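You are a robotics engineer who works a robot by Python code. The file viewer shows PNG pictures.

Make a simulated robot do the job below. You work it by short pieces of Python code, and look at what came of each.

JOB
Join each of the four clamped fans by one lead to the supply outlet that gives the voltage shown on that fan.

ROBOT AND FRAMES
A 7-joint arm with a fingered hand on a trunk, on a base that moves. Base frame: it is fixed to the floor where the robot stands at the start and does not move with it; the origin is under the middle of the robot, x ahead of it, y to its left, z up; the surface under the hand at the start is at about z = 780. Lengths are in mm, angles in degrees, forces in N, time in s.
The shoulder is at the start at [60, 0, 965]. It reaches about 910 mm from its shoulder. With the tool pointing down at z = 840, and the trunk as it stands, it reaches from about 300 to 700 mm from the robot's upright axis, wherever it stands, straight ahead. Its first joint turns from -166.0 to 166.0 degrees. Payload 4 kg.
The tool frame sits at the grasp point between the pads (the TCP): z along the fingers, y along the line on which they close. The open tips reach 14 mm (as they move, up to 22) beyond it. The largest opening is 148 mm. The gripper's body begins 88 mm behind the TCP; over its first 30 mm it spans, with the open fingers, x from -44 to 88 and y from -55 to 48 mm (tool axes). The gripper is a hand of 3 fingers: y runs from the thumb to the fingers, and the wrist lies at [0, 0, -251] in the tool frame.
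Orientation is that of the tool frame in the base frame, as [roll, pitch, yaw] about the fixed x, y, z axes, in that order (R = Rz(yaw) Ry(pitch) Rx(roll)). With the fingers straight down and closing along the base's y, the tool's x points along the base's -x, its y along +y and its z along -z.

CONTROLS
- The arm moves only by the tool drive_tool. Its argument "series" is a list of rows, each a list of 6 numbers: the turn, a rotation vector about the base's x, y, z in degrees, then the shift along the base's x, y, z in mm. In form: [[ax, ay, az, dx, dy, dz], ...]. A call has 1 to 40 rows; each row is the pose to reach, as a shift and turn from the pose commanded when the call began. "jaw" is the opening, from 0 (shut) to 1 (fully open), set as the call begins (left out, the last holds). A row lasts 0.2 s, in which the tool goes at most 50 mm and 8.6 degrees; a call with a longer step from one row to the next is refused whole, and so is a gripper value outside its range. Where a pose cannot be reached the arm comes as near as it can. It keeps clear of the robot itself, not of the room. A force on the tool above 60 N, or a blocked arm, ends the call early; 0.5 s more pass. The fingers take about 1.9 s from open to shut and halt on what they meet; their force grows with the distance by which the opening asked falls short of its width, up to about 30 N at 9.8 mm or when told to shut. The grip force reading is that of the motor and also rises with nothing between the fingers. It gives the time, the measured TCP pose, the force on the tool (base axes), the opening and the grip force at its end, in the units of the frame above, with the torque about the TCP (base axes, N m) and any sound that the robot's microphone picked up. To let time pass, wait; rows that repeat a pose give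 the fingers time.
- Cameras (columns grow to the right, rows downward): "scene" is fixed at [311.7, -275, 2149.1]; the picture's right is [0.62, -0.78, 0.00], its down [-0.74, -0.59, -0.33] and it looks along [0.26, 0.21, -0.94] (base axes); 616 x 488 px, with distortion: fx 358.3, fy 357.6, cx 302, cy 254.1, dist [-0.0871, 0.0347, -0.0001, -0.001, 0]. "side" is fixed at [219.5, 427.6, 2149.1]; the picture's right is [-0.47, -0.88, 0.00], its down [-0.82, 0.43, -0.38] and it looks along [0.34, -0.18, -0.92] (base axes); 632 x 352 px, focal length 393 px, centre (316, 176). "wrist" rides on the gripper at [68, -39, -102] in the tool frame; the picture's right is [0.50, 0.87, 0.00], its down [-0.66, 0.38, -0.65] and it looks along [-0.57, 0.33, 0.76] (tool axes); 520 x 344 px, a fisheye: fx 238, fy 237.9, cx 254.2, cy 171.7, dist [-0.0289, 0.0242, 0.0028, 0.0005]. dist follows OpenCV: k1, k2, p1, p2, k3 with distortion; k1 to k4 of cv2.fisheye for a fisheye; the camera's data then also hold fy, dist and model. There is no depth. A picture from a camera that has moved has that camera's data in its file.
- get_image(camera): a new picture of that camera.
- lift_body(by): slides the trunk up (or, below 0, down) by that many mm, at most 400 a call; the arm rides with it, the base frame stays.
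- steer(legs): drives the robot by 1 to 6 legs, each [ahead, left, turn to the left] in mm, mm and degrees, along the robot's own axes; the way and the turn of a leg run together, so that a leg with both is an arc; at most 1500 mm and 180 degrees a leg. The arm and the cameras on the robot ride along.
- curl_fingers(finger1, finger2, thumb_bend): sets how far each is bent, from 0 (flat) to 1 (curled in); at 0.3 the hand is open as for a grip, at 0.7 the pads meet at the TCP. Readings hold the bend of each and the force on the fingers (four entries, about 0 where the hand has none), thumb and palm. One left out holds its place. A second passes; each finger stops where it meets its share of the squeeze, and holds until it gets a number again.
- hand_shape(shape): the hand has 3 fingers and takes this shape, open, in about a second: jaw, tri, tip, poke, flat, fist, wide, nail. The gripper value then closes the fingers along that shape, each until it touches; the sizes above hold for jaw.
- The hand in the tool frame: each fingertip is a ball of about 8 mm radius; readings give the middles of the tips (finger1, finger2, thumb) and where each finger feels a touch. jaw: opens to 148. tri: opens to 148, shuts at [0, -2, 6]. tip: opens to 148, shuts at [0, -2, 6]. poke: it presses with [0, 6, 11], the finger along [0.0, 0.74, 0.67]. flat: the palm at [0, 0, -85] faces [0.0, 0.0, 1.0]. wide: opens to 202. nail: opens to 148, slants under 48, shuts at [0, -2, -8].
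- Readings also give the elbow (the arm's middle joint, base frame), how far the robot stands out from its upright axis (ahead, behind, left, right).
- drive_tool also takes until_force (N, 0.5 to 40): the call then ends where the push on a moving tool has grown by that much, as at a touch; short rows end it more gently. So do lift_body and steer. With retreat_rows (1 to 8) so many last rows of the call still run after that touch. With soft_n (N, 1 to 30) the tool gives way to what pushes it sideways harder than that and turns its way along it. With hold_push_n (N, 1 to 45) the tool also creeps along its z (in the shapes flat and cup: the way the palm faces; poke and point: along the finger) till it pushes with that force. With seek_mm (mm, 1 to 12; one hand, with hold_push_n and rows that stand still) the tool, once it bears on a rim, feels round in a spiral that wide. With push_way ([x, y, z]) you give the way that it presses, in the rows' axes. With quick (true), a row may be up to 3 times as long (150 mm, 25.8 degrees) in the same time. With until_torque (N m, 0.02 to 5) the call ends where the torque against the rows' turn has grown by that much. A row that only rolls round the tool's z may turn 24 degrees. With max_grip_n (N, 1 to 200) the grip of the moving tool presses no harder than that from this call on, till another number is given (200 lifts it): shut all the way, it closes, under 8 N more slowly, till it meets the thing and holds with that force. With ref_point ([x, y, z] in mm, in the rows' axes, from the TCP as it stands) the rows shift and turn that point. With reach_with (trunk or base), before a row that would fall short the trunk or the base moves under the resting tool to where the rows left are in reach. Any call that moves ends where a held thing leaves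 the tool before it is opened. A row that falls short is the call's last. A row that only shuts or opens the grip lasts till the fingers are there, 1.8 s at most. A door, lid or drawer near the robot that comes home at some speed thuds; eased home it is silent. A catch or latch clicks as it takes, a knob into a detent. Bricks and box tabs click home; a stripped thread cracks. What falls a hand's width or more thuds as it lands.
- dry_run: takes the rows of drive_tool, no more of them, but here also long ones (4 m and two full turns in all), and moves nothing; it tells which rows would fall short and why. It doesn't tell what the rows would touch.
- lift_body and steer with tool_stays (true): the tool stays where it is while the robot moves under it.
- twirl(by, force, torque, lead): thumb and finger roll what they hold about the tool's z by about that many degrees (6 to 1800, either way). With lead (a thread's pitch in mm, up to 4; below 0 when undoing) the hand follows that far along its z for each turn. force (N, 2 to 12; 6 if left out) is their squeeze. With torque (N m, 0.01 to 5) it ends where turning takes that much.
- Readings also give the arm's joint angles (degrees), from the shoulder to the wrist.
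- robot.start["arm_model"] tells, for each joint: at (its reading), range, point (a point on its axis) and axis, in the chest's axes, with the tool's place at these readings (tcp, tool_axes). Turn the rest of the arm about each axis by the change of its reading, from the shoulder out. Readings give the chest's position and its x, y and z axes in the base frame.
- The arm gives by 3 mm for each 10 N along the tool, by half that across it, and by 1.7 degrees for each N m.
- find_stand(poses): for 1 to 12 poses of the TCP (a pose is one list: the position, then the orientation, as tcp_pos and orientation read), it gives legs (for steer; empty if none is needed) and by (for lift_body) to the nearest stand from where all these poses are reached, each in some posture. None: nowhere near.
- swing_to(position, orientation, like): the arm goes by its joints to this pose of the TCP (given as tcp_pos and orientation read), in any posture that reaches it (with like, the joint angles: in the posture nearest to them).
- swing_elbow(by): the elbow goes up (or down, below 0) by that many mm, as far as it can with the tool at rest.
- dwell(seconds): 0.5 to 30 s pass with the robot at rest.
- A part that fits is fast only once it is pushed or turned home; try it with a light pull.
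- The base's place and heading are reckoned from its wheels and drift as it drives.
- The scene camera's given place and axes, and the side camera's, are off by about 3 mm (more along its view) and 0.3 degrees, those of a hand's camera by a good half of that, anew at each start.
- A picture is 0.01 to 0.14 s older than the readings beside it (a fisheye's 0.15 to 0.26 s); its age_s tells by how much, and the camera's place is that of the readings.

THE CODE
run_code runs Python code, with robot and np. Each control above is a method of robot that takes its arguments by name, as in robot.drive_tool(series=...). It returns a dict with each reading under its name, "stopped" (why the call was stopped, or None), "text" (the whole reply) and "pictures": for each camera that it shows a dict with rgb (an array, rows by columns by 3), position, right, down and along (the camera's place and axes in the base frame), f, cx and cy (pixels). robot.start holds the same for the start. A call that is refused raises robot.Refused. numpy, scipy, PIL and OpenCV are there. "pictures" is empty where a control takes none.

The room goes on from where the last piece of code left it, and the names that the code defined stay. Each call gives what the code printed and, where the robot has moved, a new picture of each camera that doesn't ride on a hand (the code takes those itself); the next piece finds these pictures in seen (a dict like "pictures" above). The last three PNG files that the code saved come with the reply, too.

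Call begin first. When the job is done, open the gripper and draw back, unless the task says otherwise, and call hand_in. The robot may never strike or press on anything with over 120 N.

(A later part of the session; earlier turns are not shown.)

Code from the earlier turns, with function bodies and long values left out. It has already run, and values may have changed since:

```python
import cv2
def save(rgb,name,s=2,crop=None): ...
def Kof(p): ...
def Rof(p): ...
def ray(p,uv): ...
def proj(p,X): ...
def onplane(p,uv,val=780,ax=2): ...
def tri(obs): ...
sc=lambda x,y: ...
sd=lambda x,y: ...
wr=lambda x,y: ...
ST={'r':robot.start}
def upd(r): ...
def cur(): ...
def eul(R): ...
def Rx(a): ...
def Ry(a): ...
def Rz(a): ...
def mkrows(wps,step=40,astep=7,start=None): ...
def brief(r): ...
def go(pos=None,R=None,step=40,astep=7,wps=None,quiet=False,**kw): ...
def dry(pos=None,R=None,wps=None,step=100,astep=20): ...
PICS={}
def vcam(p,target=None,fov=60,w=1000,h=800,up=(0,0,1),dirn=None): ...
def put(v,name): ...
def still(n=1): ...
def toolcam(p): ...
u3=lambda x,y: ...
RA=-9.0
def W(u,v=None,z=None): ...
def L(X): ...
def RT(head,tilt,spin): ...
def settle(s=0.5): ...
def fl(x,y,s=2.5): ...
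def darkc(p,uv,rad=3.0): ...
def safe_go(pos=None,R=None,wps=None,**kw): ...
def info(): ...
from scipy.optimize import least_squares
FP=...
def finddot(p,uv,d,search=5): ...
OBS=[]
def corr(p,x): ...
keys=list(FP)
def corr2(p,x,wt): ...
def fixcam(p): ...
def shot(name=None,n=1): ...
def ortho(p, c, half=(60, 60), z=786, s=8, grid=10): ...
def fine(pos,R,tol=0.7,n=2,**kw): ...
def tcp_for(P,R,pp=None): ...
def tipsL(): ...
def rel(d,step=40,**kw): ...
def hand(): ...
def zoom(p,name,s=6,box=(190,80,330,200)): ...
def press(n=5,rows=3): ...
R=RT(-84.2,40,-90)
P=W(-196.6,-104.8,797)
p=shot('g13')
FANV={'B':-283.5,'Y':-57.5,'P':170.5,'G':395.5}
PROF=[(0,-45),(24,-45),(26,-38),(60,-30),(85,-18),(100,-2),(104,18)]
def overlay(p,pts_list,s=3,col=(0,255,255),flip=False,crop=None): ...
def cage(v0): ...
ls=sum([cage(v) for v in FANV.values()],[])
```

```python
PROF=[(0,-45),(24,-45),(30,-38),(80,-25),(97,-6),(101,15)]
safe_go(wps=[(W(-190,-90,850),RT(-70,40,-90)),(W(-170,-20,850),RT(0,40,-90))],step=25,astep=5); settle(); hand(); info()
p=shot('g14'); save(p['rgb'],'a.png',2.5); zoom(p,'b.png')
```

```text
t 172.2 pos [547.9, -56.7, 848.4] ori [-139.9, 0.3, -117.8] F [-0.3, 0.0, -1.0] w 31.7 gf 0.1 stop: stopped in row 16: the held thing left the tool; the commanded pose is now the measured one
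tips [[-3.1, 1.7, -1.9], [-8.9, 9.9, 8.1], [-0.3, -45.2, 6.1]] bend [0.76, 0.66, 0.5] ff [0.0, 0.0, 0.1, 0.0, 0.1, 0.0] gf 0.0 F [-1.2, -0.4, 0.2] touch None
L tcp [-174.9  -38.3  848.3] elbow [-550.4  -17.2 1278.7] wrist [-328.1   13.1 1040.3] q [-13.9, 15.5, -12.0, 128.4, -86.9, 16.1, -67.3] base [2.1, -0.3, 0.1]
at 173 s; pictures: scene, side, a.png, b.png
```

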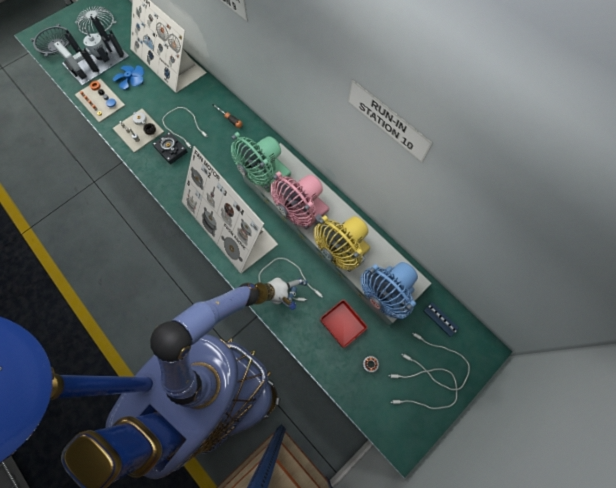

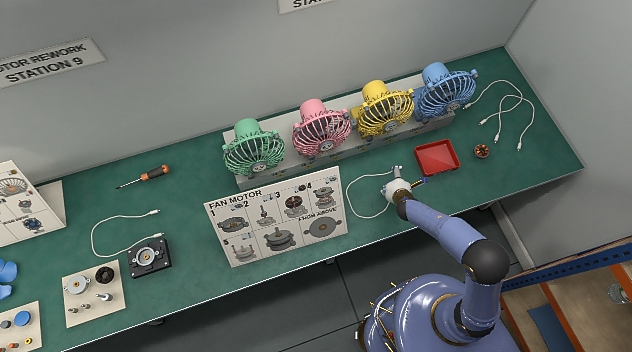

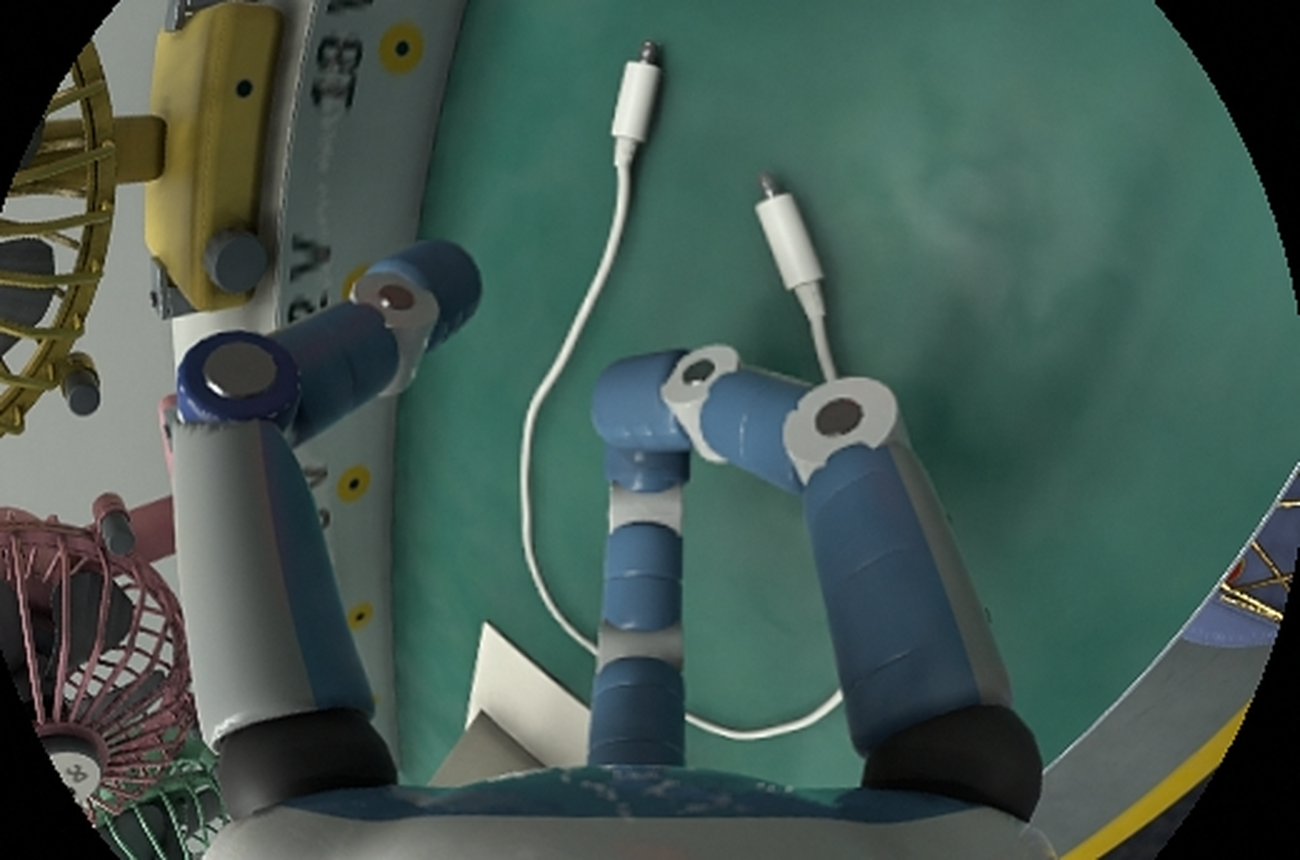

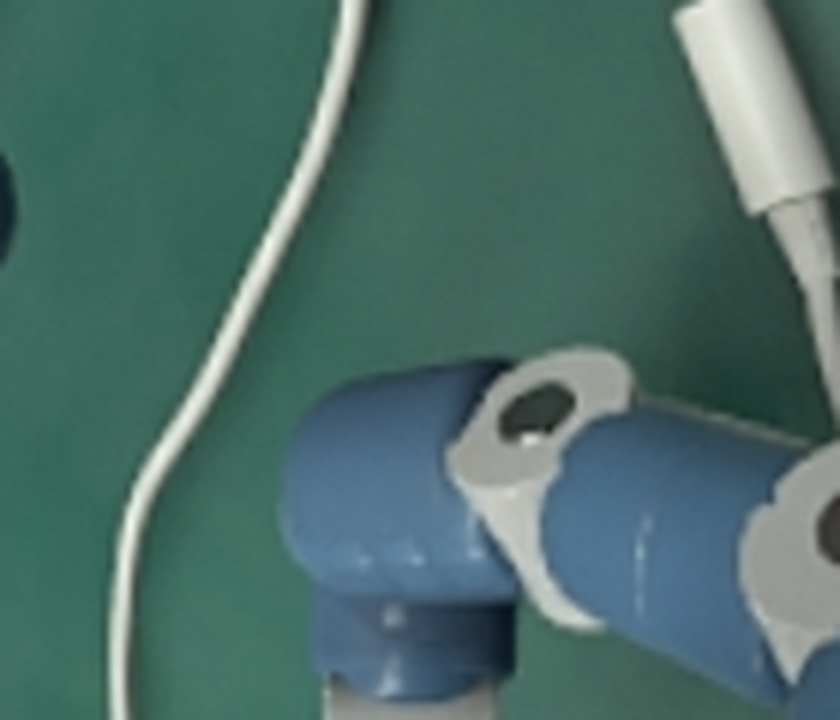

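```python
r=upd(robot.hand_shape(shape='nail')); r=upd(robot.drive_tool(series=still(1),jaw=0.4))
safe_go(W(-180,-60,850),RT(-65,0,0),astep=8); settle(); info()
p=shot('n1'); save(p['rgb'],'a.png',2.5); put(ortho(p,(-180,-70),(50,60),s=8),'b.png')
```

```text
t 180.0 pos [539.3, -77.6, 850.8] ori [180.0, 0.1, 105.9] F [-0.5, -0.2, 0.8] w 57.1 gf 0.1 stop: None
L tcp [-180.   -60.4  850.5] elbow [-475.8  -46.7 1245.6] wrist [-180.9  -59.4 1101.5] q [3.6, 28.4, -7.3, 94.1, 4.0, 57.7, -28.2] base [2.1, -0.3, 0.1]
at 180 s; pictures: scene, side, a.png, b.png
```

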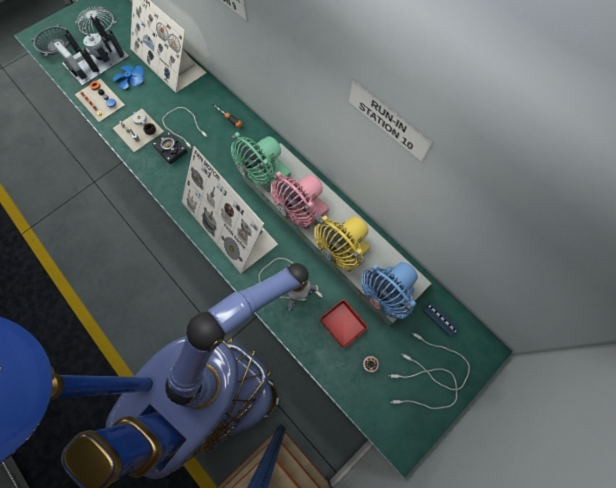

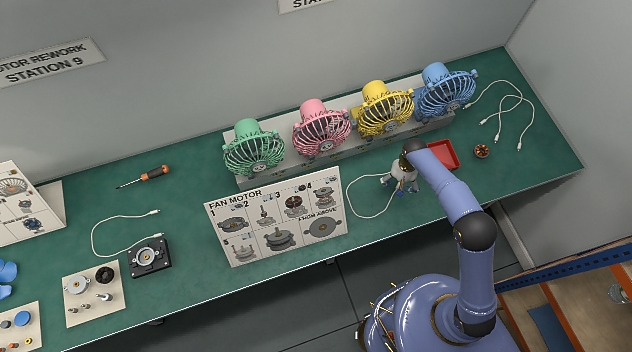

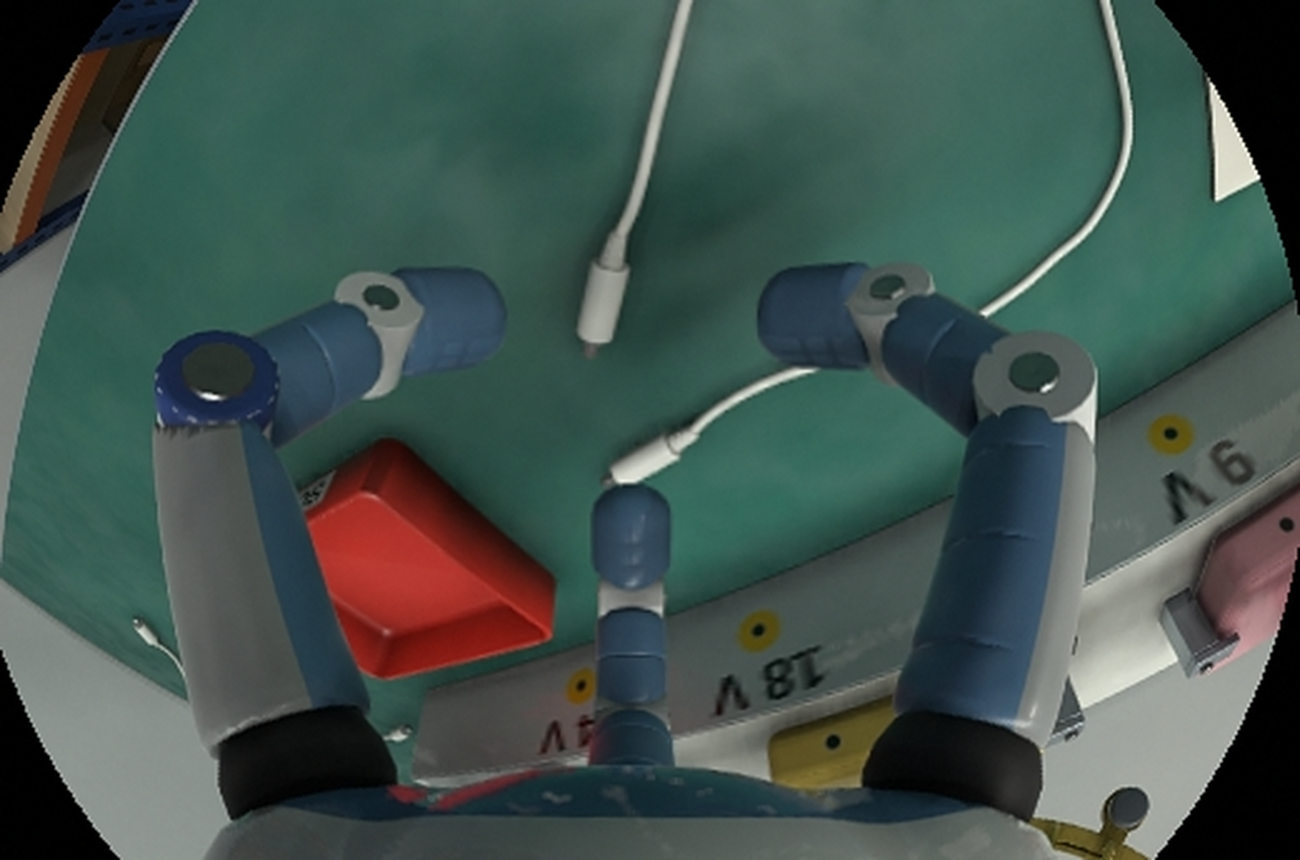

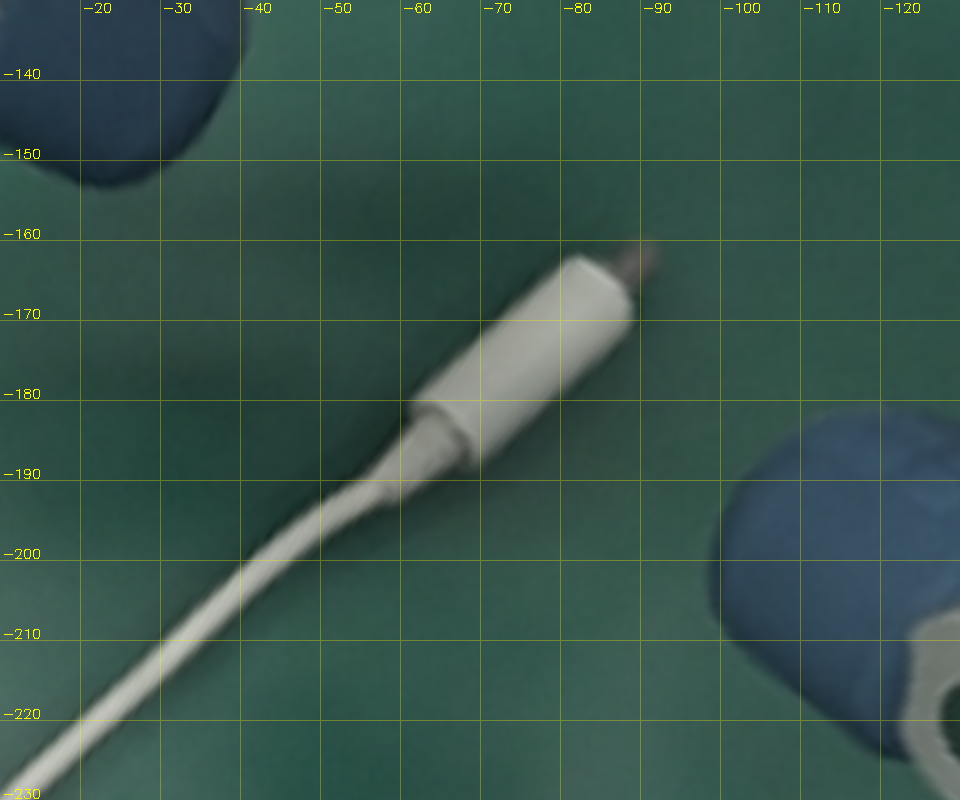

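```python
r=upd(robot.drive_tool(series=still(1),jaw=0.19))
h=-47.4; R=RT(h,0,0); dirv=np.array([np.cos(np.radians(h)),np.sin(np.radians(h)),0])
P=W(np.array([-175.2,-74.8,800])-4*dirv); T=P-R@np.array([0,-4.5,0])
go(T,R,step=15); fine(T,R); hand()
rel([0,0,-12],step=4); 
r=rel([0,0,-14],step=1,until_force=3); hand(); print(tipsL().ravel())
p=shot('n2'); zoom(p,'a.png')
r=upd(robot.drive_tool(series=still(10),jaw=0,max_grip_n=5,hold_push_n=3)); brief(r); hand(); print(tipsL().ravel())
p=shot('n3'); zoom(p,'b.png')
rel([0,0,24],step=8); settle(); hand(); print(tipsL().ravel())
p=shot('n4'); zoom(p,'c.png')
```

```text
t 182.6 pos [543.0, -86.1, 799.2] ori [-179.7, 0.1, 123.5] F [-0.8, -0.3, -0.4] w 30.1 gf 0.1 stop: None
tips [[19.7, 11.4, -8.0], [-20.3, 10.8, -8.0], [0.3, -22.8, -8.0]] bend [0.67, 0.67, 0.56] ff [0.0, 0.0, 0.1, 0.1, 0.0, 0.0] gf 0.0 F [0.1, 0.5, -0.6] touch None
t 184.6 pos [542.4, -87.6, 788.2] ori [179.8, -0.1, 123.5] F [-0.5, 0.0, 0.0] w 30.1 gf 0.1 stop: None
t 187.3 pos [542.8, -87.3, 778.0] ori [179.8, -0.1, 123.5] F [-0.4, -0.1, -0.4] w 23.4 gf 7.1 stop: stopped in row 11: the force on the tool changed by as much as was asked; the commanded pose now lies on the row's line, as far along as the tool got
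tips [[13.1, 7.6, -11.6], [-13.2, 7.9, -11.8], [0.5, -17.2, -10.0]] bend [0.72, 0.72, 0.57] ff [0.4, 0.2, 0.0, 0.0, 0.7, 0.0] gf 7.1 F [-0.4, -0.1, -0.4] touch [[10.0, 1.0, -9.8], None, [-0.3, -10.5, -8.5]]
[-178.4  -54.7  789.6 -160.4  -73.9  789.8 -188.1  -80.7  787.9]
t 190.2 pos [542.5, -87.4, 778.1] ori [179.8, 0.0, 123.5] F [-0.2, -0.8, 2.7] w 16.9 gf 5.2 stop: None
tips [[12.0, 8.3, -9.9], [-12.5, 7.6, -9.2], [-0.1, -15.2, -8.1]] bend [0.72, 0.73, 0.59] ff [2.6, 1.7, 0.0, 0.0, 4.4, 0.1] gf 5.2 F [-0.2, -0.8, 2.7] touch [[9.2, 2.1, -8.0], [-11.6, 1.6, -8.8], [0.4, -9.5, -7.6]]
[-177.4  -55.2  788.  -161.3  -73.7  787.3 -186.5  -80.   786.1]
t 191.2 pos [543.7, -88.8, 803.6] ori [179.8, 0.0, 123.5] F [0.4, -0.7, -0.9] w 14.8 gf 3.7 stop: None
tips [[12.5, 7.6, -8.4], [-12.2, 7.8, -9.3], [0.0, -14.7, -9.4]] bend [0.72, 0.72, 0.59] ff [1.7, 1.2, 0.0, 0.0, 2.9, 0.1] gf 3.3 F [0.1, -1.3, 0.2] touch [[8.8, 1.5, -6.5], [-11.7, 1.1, -7.2], [0.0, -9.3, -7.5]]
[-176.8  -56.5  811.7 -160.   -74.5  812.6 -184.8  -80.8  812.6]
at 192 s; pictures: scene, side, a.png, b.png, c.png
```

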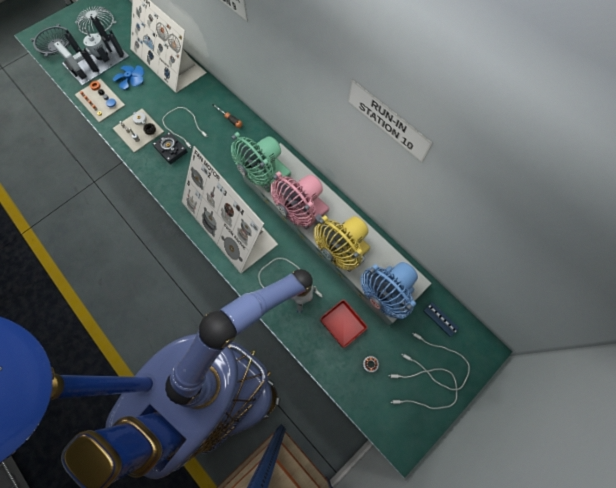

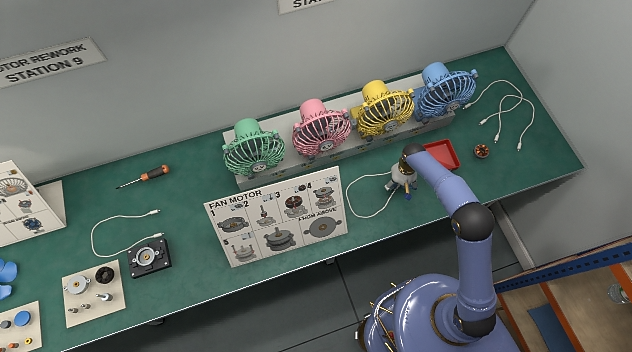

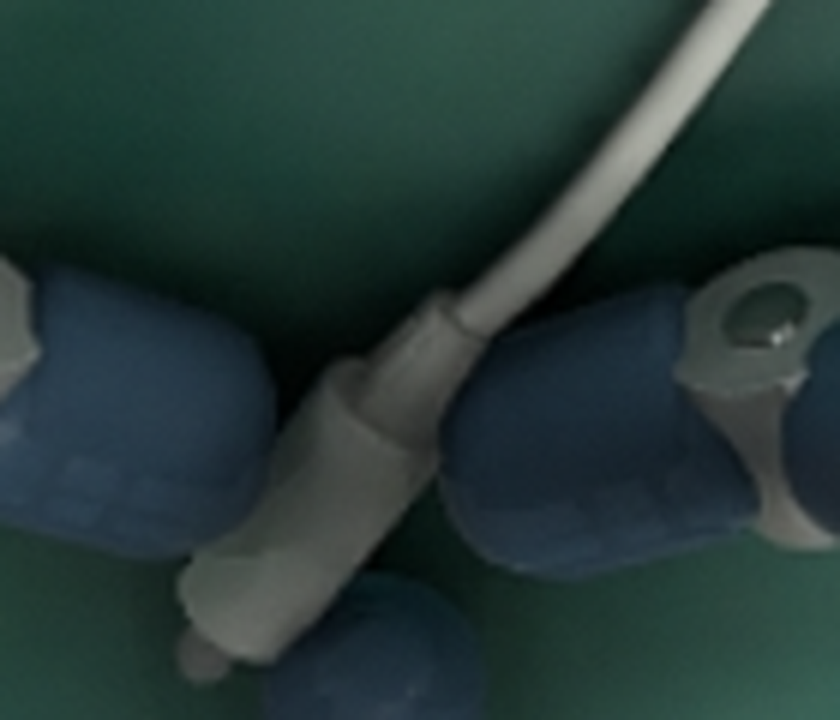

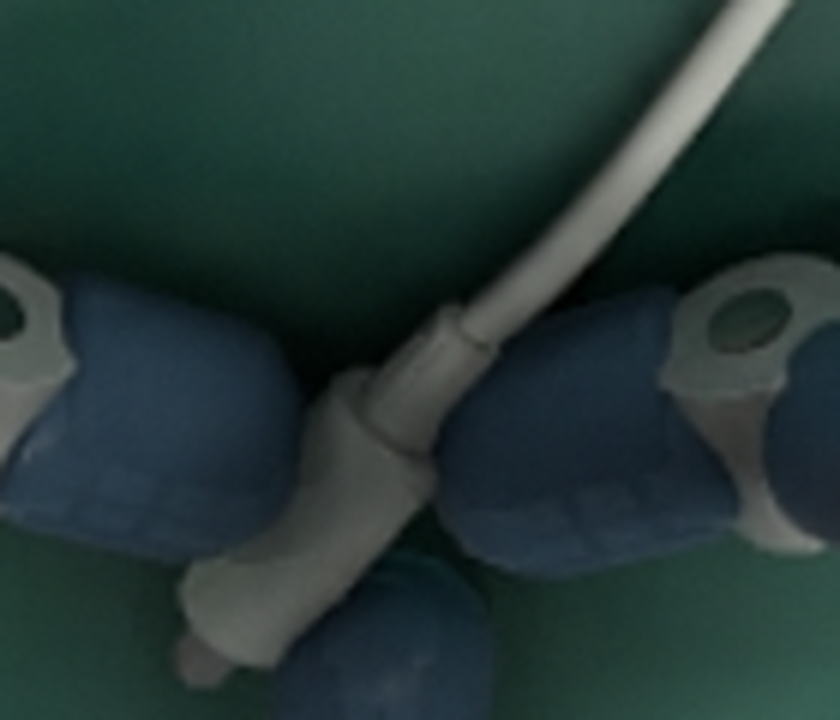

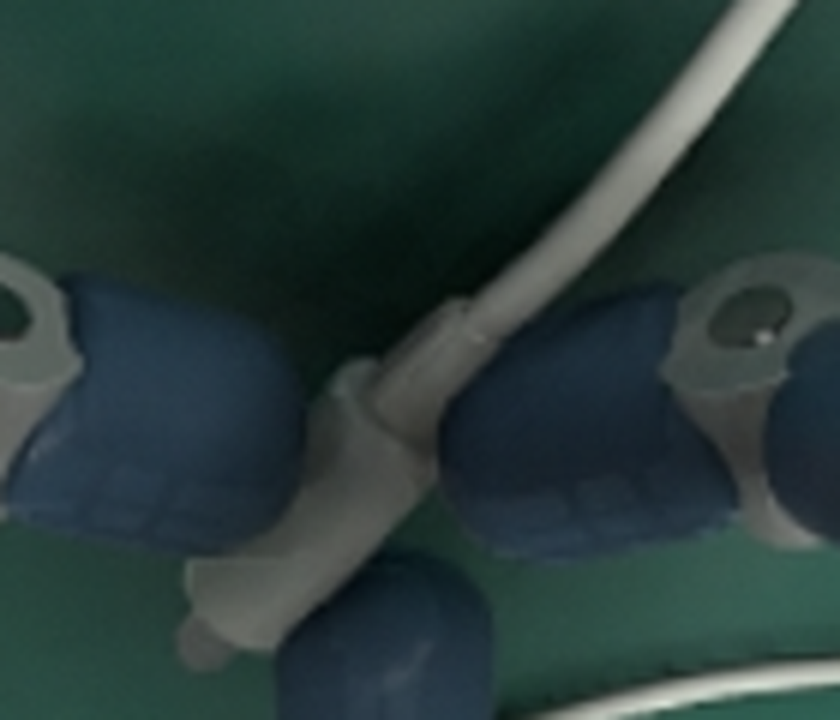

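```python
go(W(-170,-40,830),RT(-25,0,0),step=15,astep=4); hand()
go(W(-150,-20,860),RT(0,0,0),step=15,astep=4); settle(); hand()
p=shot('n5'); save(p['rgb'],'a.png',2.5); zoom(p,'b.png')
```

```text
t 193.3 pos [550.8, -59.4, 829.2] ori [-179.7, 0.0, 145.9] F [-0.6, -0.4, -0.2] w 14.9 gf 3.9 stop: None
tips [[12.5, 7.6, -8.4], [-11.1, 7.1, -9.3], [0.0, -14.7, -9.4]] bend [0.72, 0.72, 0.59] ff [1.7, 1.5, 0.0, 0.0, 3.1, 0.0] gf 3.9 F [-0.6, -0.4, -0.2] touch [[8.7, 1.6, -7.4], [-10.9, 0.8, -6.4], [-1.1, -9.7, -5.8]]
t 195.2 pos [575.4, -39.9, 859.8] ori [179.9, 0.1, 171.5] F [0.5, -0.1, -0.2] w 15.2 gf 4.0 stop: None
tips [[12.5, 7.6, -8.4], [-12.0, 7.8, -9.0], [0.0, -14.7, -9.4]] bend [0.72, 0.72, 0.59] ff [1.6, 1.2, 0.0, 0.0, 2.8, 0.0] gf 3.1 F [0.7, -0.2, 0.1] touch [[8.5, 2.8, -6.4], [-11.1, 1.3, -7.0], [-1.6, -9.7, -6.8]]
at 196 s; pictures: scene, side, a.png, b.png
```

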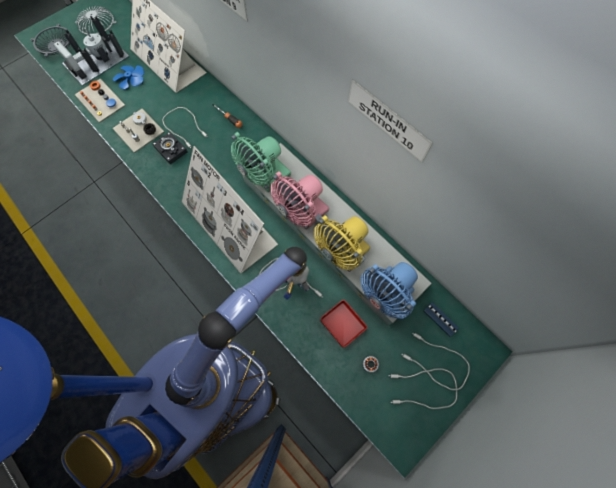

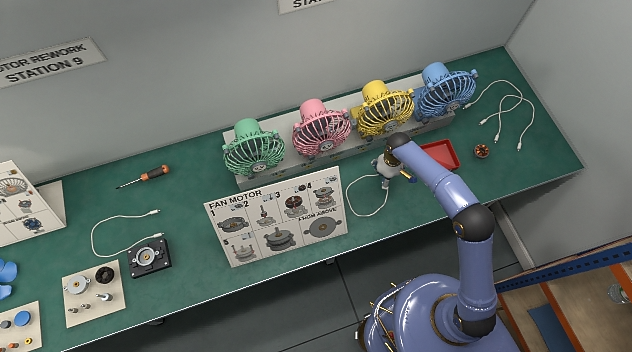

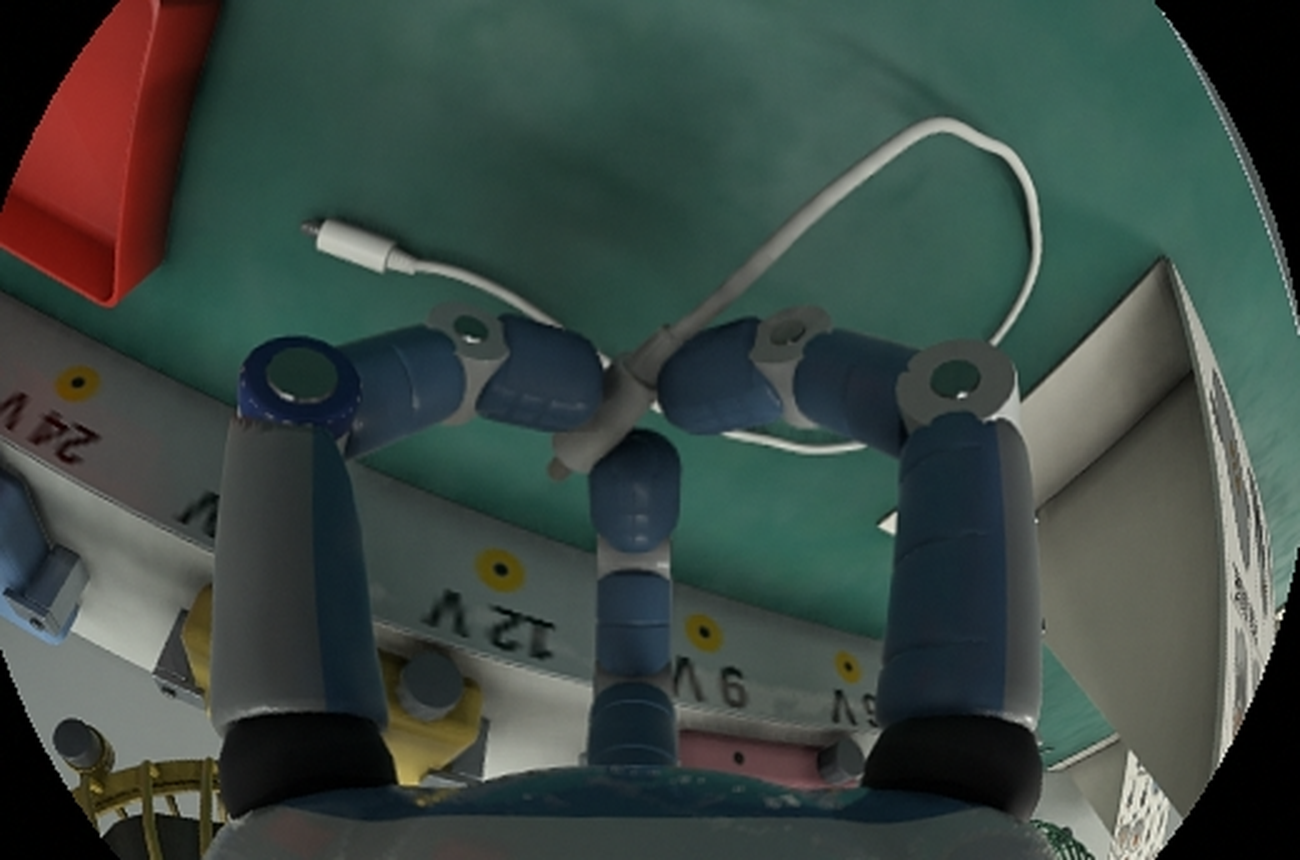

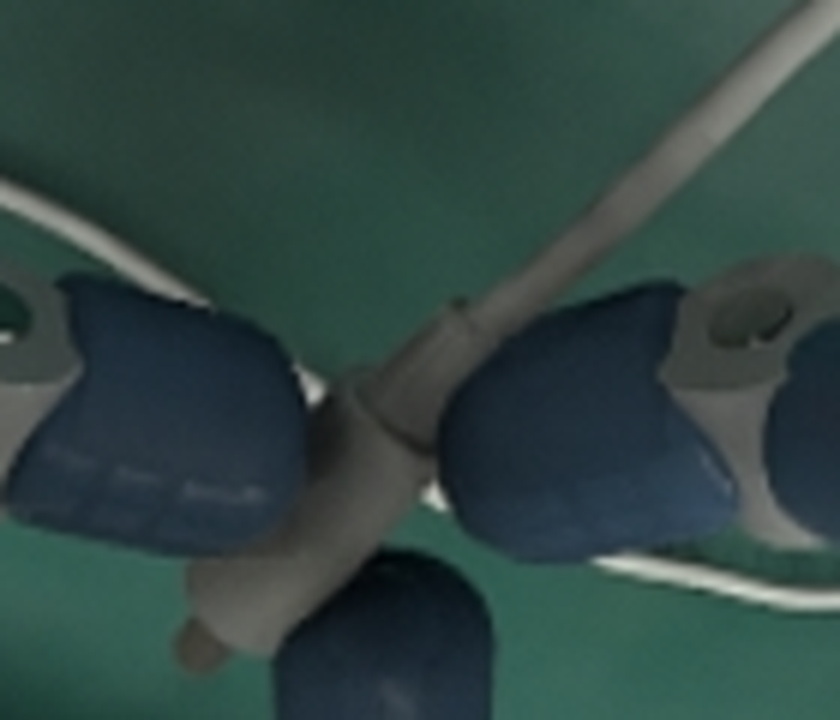

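```python
go(W(-165,-20,805),RT(0,0,0),step=15,astep=4); settle(); hand()
r=upd(robot.curl_fingers(finger2=0.68)); hand(); settle(); hand(); print(ST['r']['stopped'],r['stopped'])
p=shot('n6'); zoom(p,'a.png',box=(180,100,320,220))
```

```text
t 196.9 pos [559.7, -43.3, 804.7] ori [-179.7, -0.2, 170.8] F [-0.5, 0.4, 0.3] w 15.2 gf 3.3 stop: None
tips [[12.5, 7.6, -8.4], [-12.0, 7.8, -9.0], [0.0, -14.7, -9.4]] bend [0.72, 0.72, 0.59] ff [1.6, 1.2, 0.0, 0.1, 2.7, 0.0] gf 4.1 F [0.3, -0.4, 0.0] touch [[8.3, 3.0, -6.7], [-11.1, 1.3, -6.8], [-1.4, -8.9, -6.8]]
tips [[12.5, 7.6, -8.4], [-11.0, 6.7, -7.8], [0.0, -14.7, -9.4]] bend [0.72, 0.72, 0.59] ff [1.5, 2.1, 0.1, 0.0, 3.3, 0.0] gf 3.5 F [-0.5, -0.3, 0.0] touch [[8.8, 2.6, -6.5], [-11.2, -0.1, -6.3], [-1.0, -10.2, -6.2]]
tips [[12.5, 7.6, -8.4], [-11.0, 6.7, -7.8], [0.0, -14.7, -9.4]] bend [0.72, 0.72, 0.59] ff [1.5, 2.1, 0.1, 0.1, 3.3, 0.0] gf 3.4 F [0.1, -0.6, 0.7] touch [[9.0, 1.3, -7.5], [-10.9, 0.5, -5.4], [-0.6, -9.8, -6.1]]
None None
at 199 s; pictures: scene, side, a.png
```

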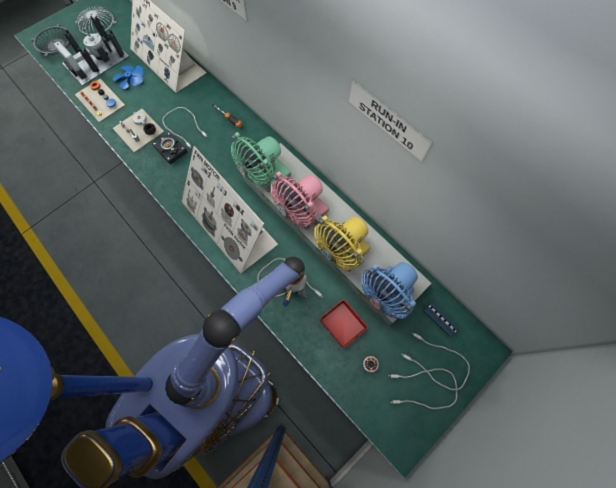

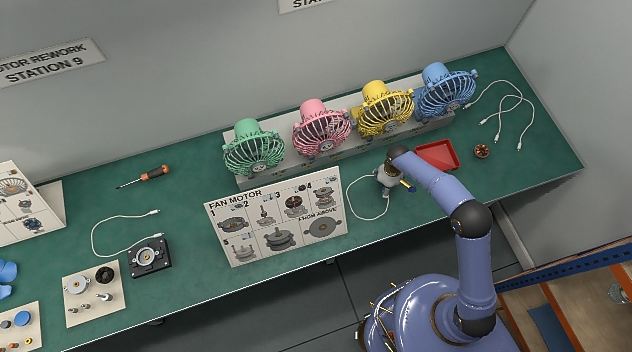

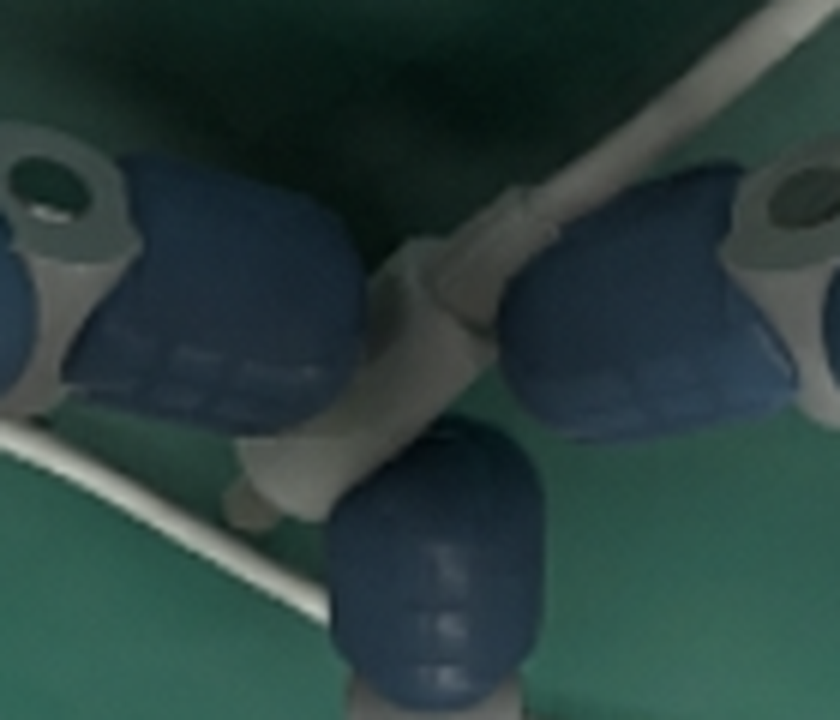

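```python
r=upd(robot.drive_tool(series=still(2),max_grip_n=15)); hand(); print(r['shape'])
r=upd(robot.curl_fingers(finger2=0.675)); hand(); print(r['stopped']); settle(); hand()
p=shot('n7'); zoom(p,'a.png',box=(180,100,320,220))
```

```text
tips [[12.9, 6.8, -7.8], [-8.4, 7.4, -2.8], [-0.5, -16.7, -8.0]] bend [0.72, 0.72, 0.59] ff [1.5, 3.4, 0.0, 0.0, 4.2, 0.0] gf 4.9 F [-0.1, -0.2, 0.1] touch [[10.0, -0.3, -3.5], [-8.0, 1.1, -2.1], [-3.0, -10.2, -1.9]]
fingers
tips [[12.0, 8.5, -8.5], [-16.2, 9.9, 2.0], [-0.3, -14.1, -9.5]] bend [0.72, 0.66, 0.6] ff [1.4, 0.6, 0.0, 0.1, 1.9, 0.1] gf 1.5 F [0.7, 0.5, -0.3] touch [[8.8, 1.4, -1.8], [-15.5, 3.2, 2.4], [2.2, -9.1, -1.6]]
None
tips [[12.3, 6.9, -9.4], [-13.9, 10.1, 0.8], [-0.3, -14.1, -9.5]] bend [0.72, 0.66, 0.6] ff [1.4, 0.6, 0.1, 0.1, 1.9, 0.1] gf 2.1 F [0.8, -0.4, -0.4] touch [[8.8, 1.7, -2.0], [-14.6, 2.6, 2.2], [1.5, -9.5, -2.1]]
at 201 s; pictures: scene, side, a.png
```

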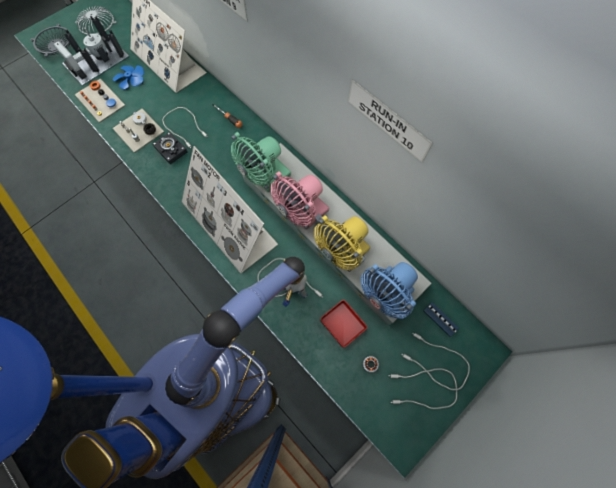

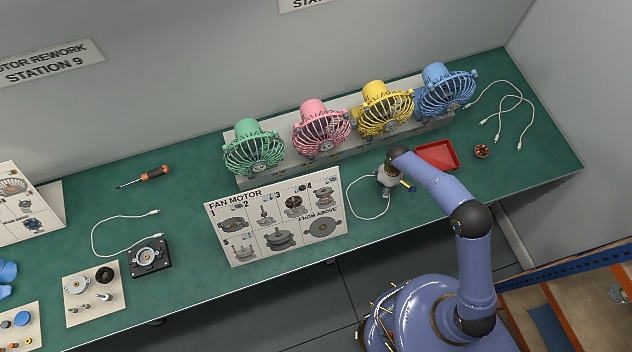

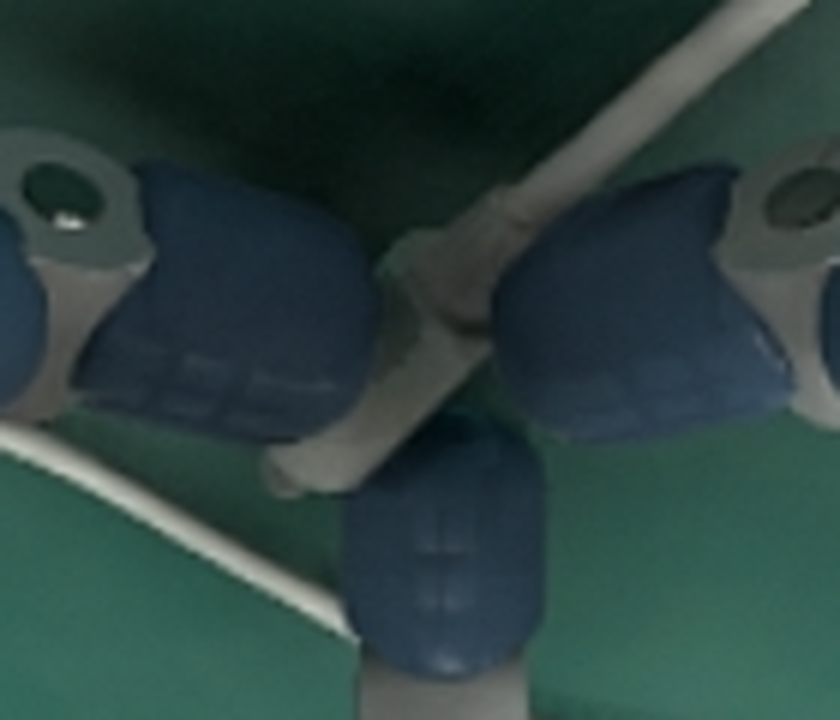

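```python
r=rel([0,0,-22],step=2,until_force=1.5); hand(); print(tipsL().ravel())
r=upd(robot.curl_fingers(finger1=0.58,finger2=0.58,thumb_bend=0.58)) if False else None
r=upd(robot.hand_shape(shape='nail')); hand()
rel([0,0,60],step=20)
go(W(-170,-20,870),RT(0,20,0)); settle(); 
p=shot('n8'); save(p['rgb'],'a.png',2.5); put(ortho(p,(-170,0),(120,160),s=3,grid=20),'b.png')
```

```text
t 203.5 pos [563.2, -41.3, 789.6] ori [-179.8, -0.1, 170.9] F [1.6, 0.1, 0.8] w 9.8 gf 2.7 stop: stopped in row 10: the force on the tool changed by as much as was asked; the commanded pose now lies on the row's line, as far along as the tool got
tips [[12.3, 6.9, -9.4], [-11.3, 9.1, 0.6], [-0.3, -14.1, -9.5]] bend [0.72, 0.69, 0.6] ff [1.3, 2.6, 0.0, 0.0, 2.3, 0.0] gf 2.7 F [1.6, 0.1, 0.8] touch [[10.4, 0.1, -1.4], [-9.8, 2.6, 5.3], [1.7, -8.4, -1.9]]
[-174.4  -13.9  799.  -150.8  -11.7  788.9 -161.8  -34.9  799.1]
tips [[16.4, 10.3, -8.9], [-14.8, 10.9, -0.6], [-0.8, -20.1, -8.5]] bend [0.7, 0.67, 0.56] ff [0.1, 0.1, 0.1, 0.1, 0.1, 0.0] gf 0.0 F [-0.4, 0.1, 0.0] touch None
t 205.7 pos [561.4, -41.9, 849.0] ori [-179.8, -0.1, 170.9] F [0.6, 1.2, -0.5] w 138.3 gf 0.0 stop: None
t 206.8 pos [554.1, -39.2, 869.6] ori [179.7, 20.0, 171.0] F [0.4, -0.6, 0.3] w 148.0 gf 0.1 stop: None
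at 207 s; pictures: scene, side, a.png, b.png
```

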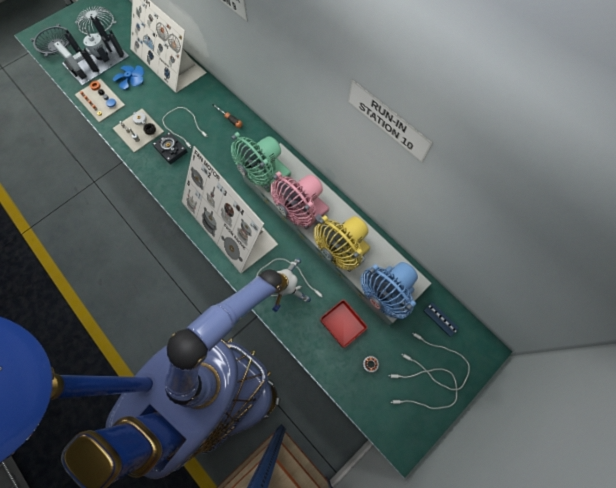

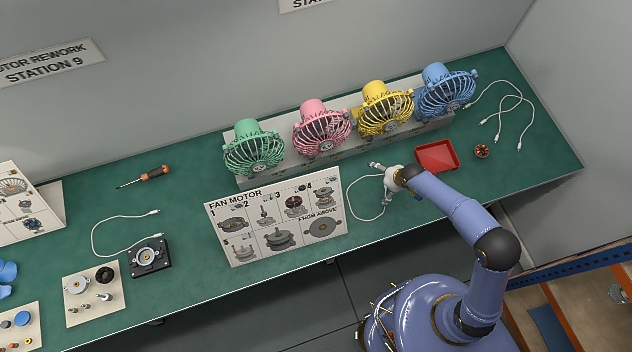

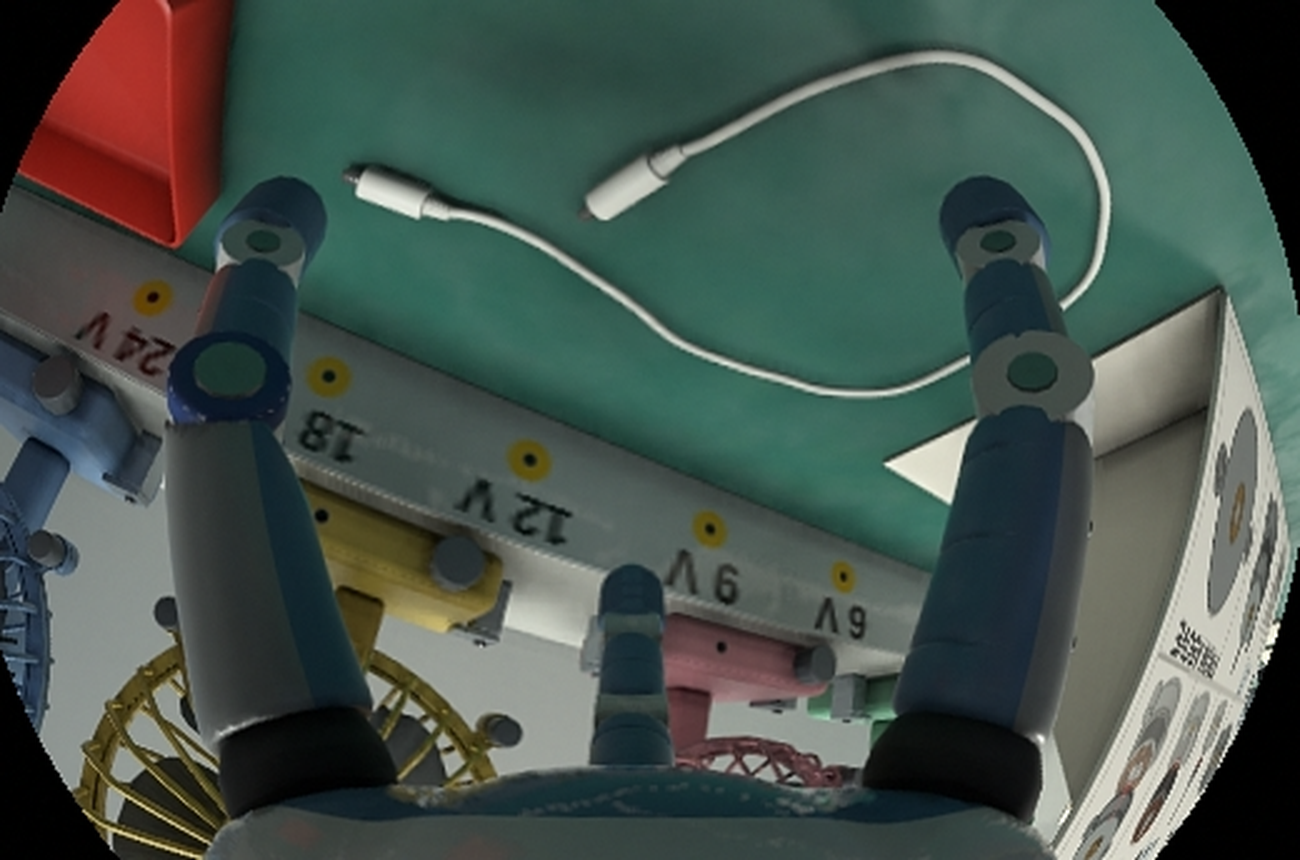

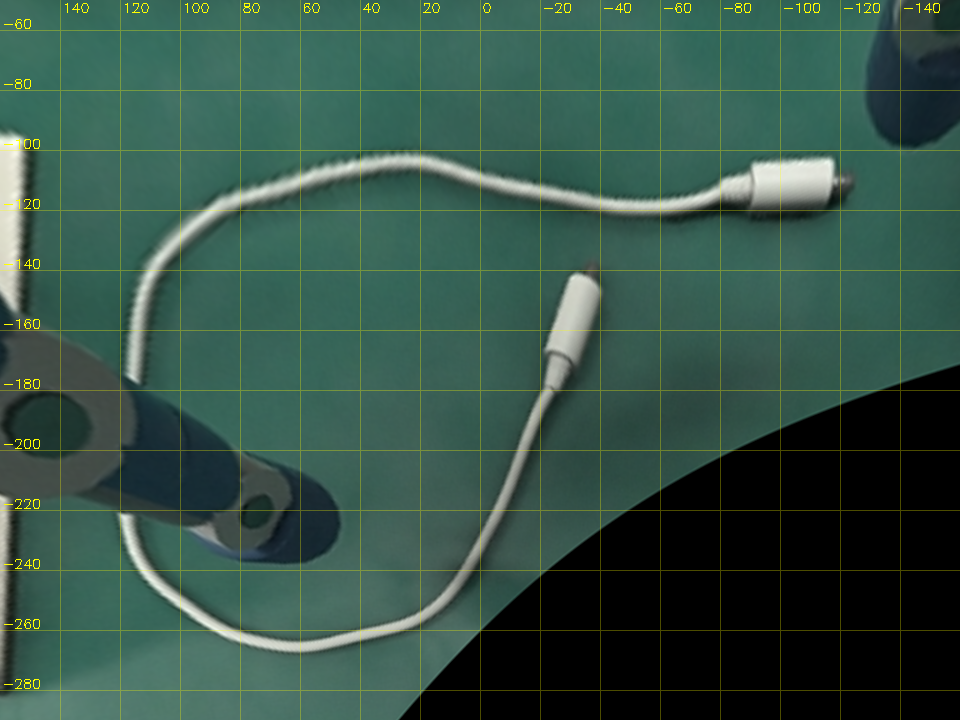

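```python
for n,ks in {'n8':['o24','o18','o12','o9','o6','jY','jP'],'n5':['o24','o12','o9','o6','jP'],'n1':['o18','o9','jY','jP'],'g14':['o18','jY','o9','o6']}.items():
    for k in ks:
        p=PICS[n]; OBS.append((n,k,finddot(p,proj(p,FP[k]),np.linalg.norm(FP[k]-p['position']))))
EST={}
for k in keys:
    ob=[(PICS[n],uv) for n,kk,uv in OBS if kk==k and n!='v1']
    s=least_squares(lambda X:np.concatenate([proj(p,X)-uv for p,uv in ob]),FP[k],loss='soft_l1',f_scale=.3)
    EST[k]=s.x; print(k,L(s.x),len(ob),np.abs(s.fun).max().round(2))
```

```text
Traceback (most recent call last):
  File "code37", line 4, in <module>
    p=PICS[n]; OBS.append((n,k,finddot(p,proj(p,FP[k]),np.linalg.norm(FP[k]-p['position']))))
                               ~~~~~~~^^^^^^^^^^^^^^^^^^^^^^^^^^^^^^^^^^^^^^^^^^^^^^^^^^^^^
  File "code14", line 9, in finddot
    return darkc(p,(x0-s+i[1],y0-s+i[0]),max(2.2,3.2*238/d+.8))
  File "code9", line 7, in darkc
    X,Y=np.meshgrid(np.arange(x0-n,x0+n+1),np.arange(y0-n,y0+n+1)); G=g[Y,X]; d=np.hypot(X-uv[0],Y-uv[1])
                                                                      ~^^^^^
IndexError: index 520 is out of bounds for axis 1 with size 520
at 207 s; pictures: none, as the robot has not moved
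```

```python
def detect(p,X,search=5):
    uv0=proj(p,X); d=np.linalg.norm(X-p['position'])
    if not(14<uv0[0]<505 and 14<uv0[1]<300) or np.hypot(uv0[0]-254,uv0[1]-172)>245: return None
    try: uv=finddot(p,uv0,d,search)
    except Exception: return None
    if not np.all(np.isfinite(uv)) or np.linalg.norm(uv-uv0)>search+1.5: return None
    return uv
def ringcol(p,X,uv,rad):
    a=np.radians(np.arange(0,360,30)); P=X+np.c_[0*a,rad*np.cos(a),rad*np.sin(a)]@Rz(RA).T
    q=proj(p,P)+(uv-proj(p,X)); c=cv2.remap(p['rgb'],q[None,:,0].astype(np.float32),q[None,:,1].astype(np.float32),cv2.INTER_LINEAR)[0].astype(float)
    c0=cv2.getRectSubPix(p['rgb'],(1,1),(float(uv[0]),float(uv[1])))[0,0].astype(float)
    return c,c0
def okfeat(p,k,X,uv):
    c,c0=ringcol(p,X,uv,6.5); 
    if c0.mean()>0.72*c.mean(): return False
    R_,G_,B_=c.T
    if k[0]=='o' or k=='jY': return np.mean((R_>1.35*B_)&(G_>1.25*B_))>0.8
    if k=='jB': return np.mean(B_>1.25*R_)>.8 and c0.mean()<.55*c.mean()
    if k=='jP': return np.mean(R_>1.2*G_)>.8
    if k=='jG': return np.mean(G_>1.2*R_)>.8 and c0.mean()<.6*c.mean()
def feats(p,search=5,skip=()):
    out={}
    for k,X in FP.items():
        if k in skip or L(p['position'])[0]>-30: continue
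        uv=detect(p,X,search)
        if uv is not None and okfeat(p,k,X,uv): out[k]=uv
    return out
OB2=[]
for n,p in PICS.items():
    if n in('v1',): continue
    f=feats(p,3); OB2+=[(n,k,uv) for k,uv in f.items()]; print(n,list(f),end='; ')
print()
for k in keys:
    ob=[(PICS[n],uv) for n,kk,uv in OB2 if kk==k]
    if len(ob)<2: continue
    s=least_squares(lambda X:np.concatenate([proj(p,X)-uv for p,uv in ob]),FP[k],loss='soft_l1',f_scale=.3)
    EST[k]=s.x; print(k,L(s.x),len(ob),np.abs(s.fun).max().round(2))
```

```text
hj ['o5', 'o6', 'jY', 'jP', 'jG']; hn ['o5', 'o6', 'o18', 'jY', 'jG']; a1 ['o5', 'o6', 'o12', 'o18', 'o24', 'jY', 'jG']; a2 ['o6', 'o9', 'o18', 'o24', 'jY', 'jB', 'jP']; a3 ['o9', 'o12', 'o24', 'jB', 'jP']; s1 ['o5', 'o6', 'o9', 'jY', 'jP']; c1 ['o12', 'o18', 'o24', 'jY']; c2 ['o18', 'o24', 'jY']; c3 ['o12', 'o18', 'o24']; c4 ['o12', 'o24', 'jY', 'jP']; c5 ['o6', 'o9', 'o18', 'o24', 'jY', 'jB', 'jP']; c6 ['o6', 'o9', 'o12', 'o18', 'jY', 'jP']; c7 ['o9', 'o24', 'jY', 'jP']; c8 ['o12', 'o18', 'o24', 'jY', 'jB']; g1 []; g2 []; g3 []; g4 []; g5 []; g6 []; g7 []; g8 []; g9 []; g10 ['o18', 'jB']; g11 ['jB']; g12 ['o18', 'jB']; g13 ['o18', 'jB']; g14 ['o6', 'o9', 'o18', 'jY']; n1 ['o9', 'o18', 'o24', 'jY']; n2 ['o9']; n3 ['o9']; n4 ['o9', 'o24']; n5 ['o6', 'o9', 'o12', 'o24']; n6 ['o9', 'o12']; n7 ['o9', 'o12']; n8 ['o6', 'o9', 'o12', 'o18', 'o24', 'jP']; 
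Traceback (most recent call last):
  File "code38", line 38, in <module>
    EST[k]=s.x; print(k,L(s.x),len(ob),np.abs(s.fun).max().round(2))
    ^^^
NameError: name 'EST' is not defined
at 207 s; pictures: none, as the robot has not moved
```

```python
EST={}
for k in keys:
    ob=[(PICS[n],uv) for n,kk,uv in OB2 if kk==k]
    if len(ob)<2: continue
    s=least_squares(lambda X:np.concatenate([proj(p,X)-uv for p,uv in ob]),FP[k],loss='soft_l1',f_scale=.3)
    EST[k]=s.x; print(k,L(s.x),len(ob),np.abs(s.fun).max().round(2),np.median(np.abs(s.fun)).round(2))
```

```text
o5 [  1.2 336.3 805.3] 4 0.4 0.18
o6 [ -3.2 220.  808.7] 10 1.2 0.27
o9 [ -1.5 111.7 807.8] 15 0.91 0.27
o12 [ -2.2   0.6 808.6] 11 1.07 0.19
o18 [  -1.8 -109.9  808.7] 15 1.26 0.19
o24 [  -1.  -220.2  808.3] 14 1.01 0.25
jY [ 13.7 -87.3 870.1] 14 0.68 0.28
jB [  13.5 -312.8  871.2] 8 0.98 0.36
jP [ 12.7 138.4 870.5] 9 1.07 0.2
jG [ -1.7 343.1 874. ] 3 0.24 0.09
at 207 s; pictures: none, as the robot has not moved
```

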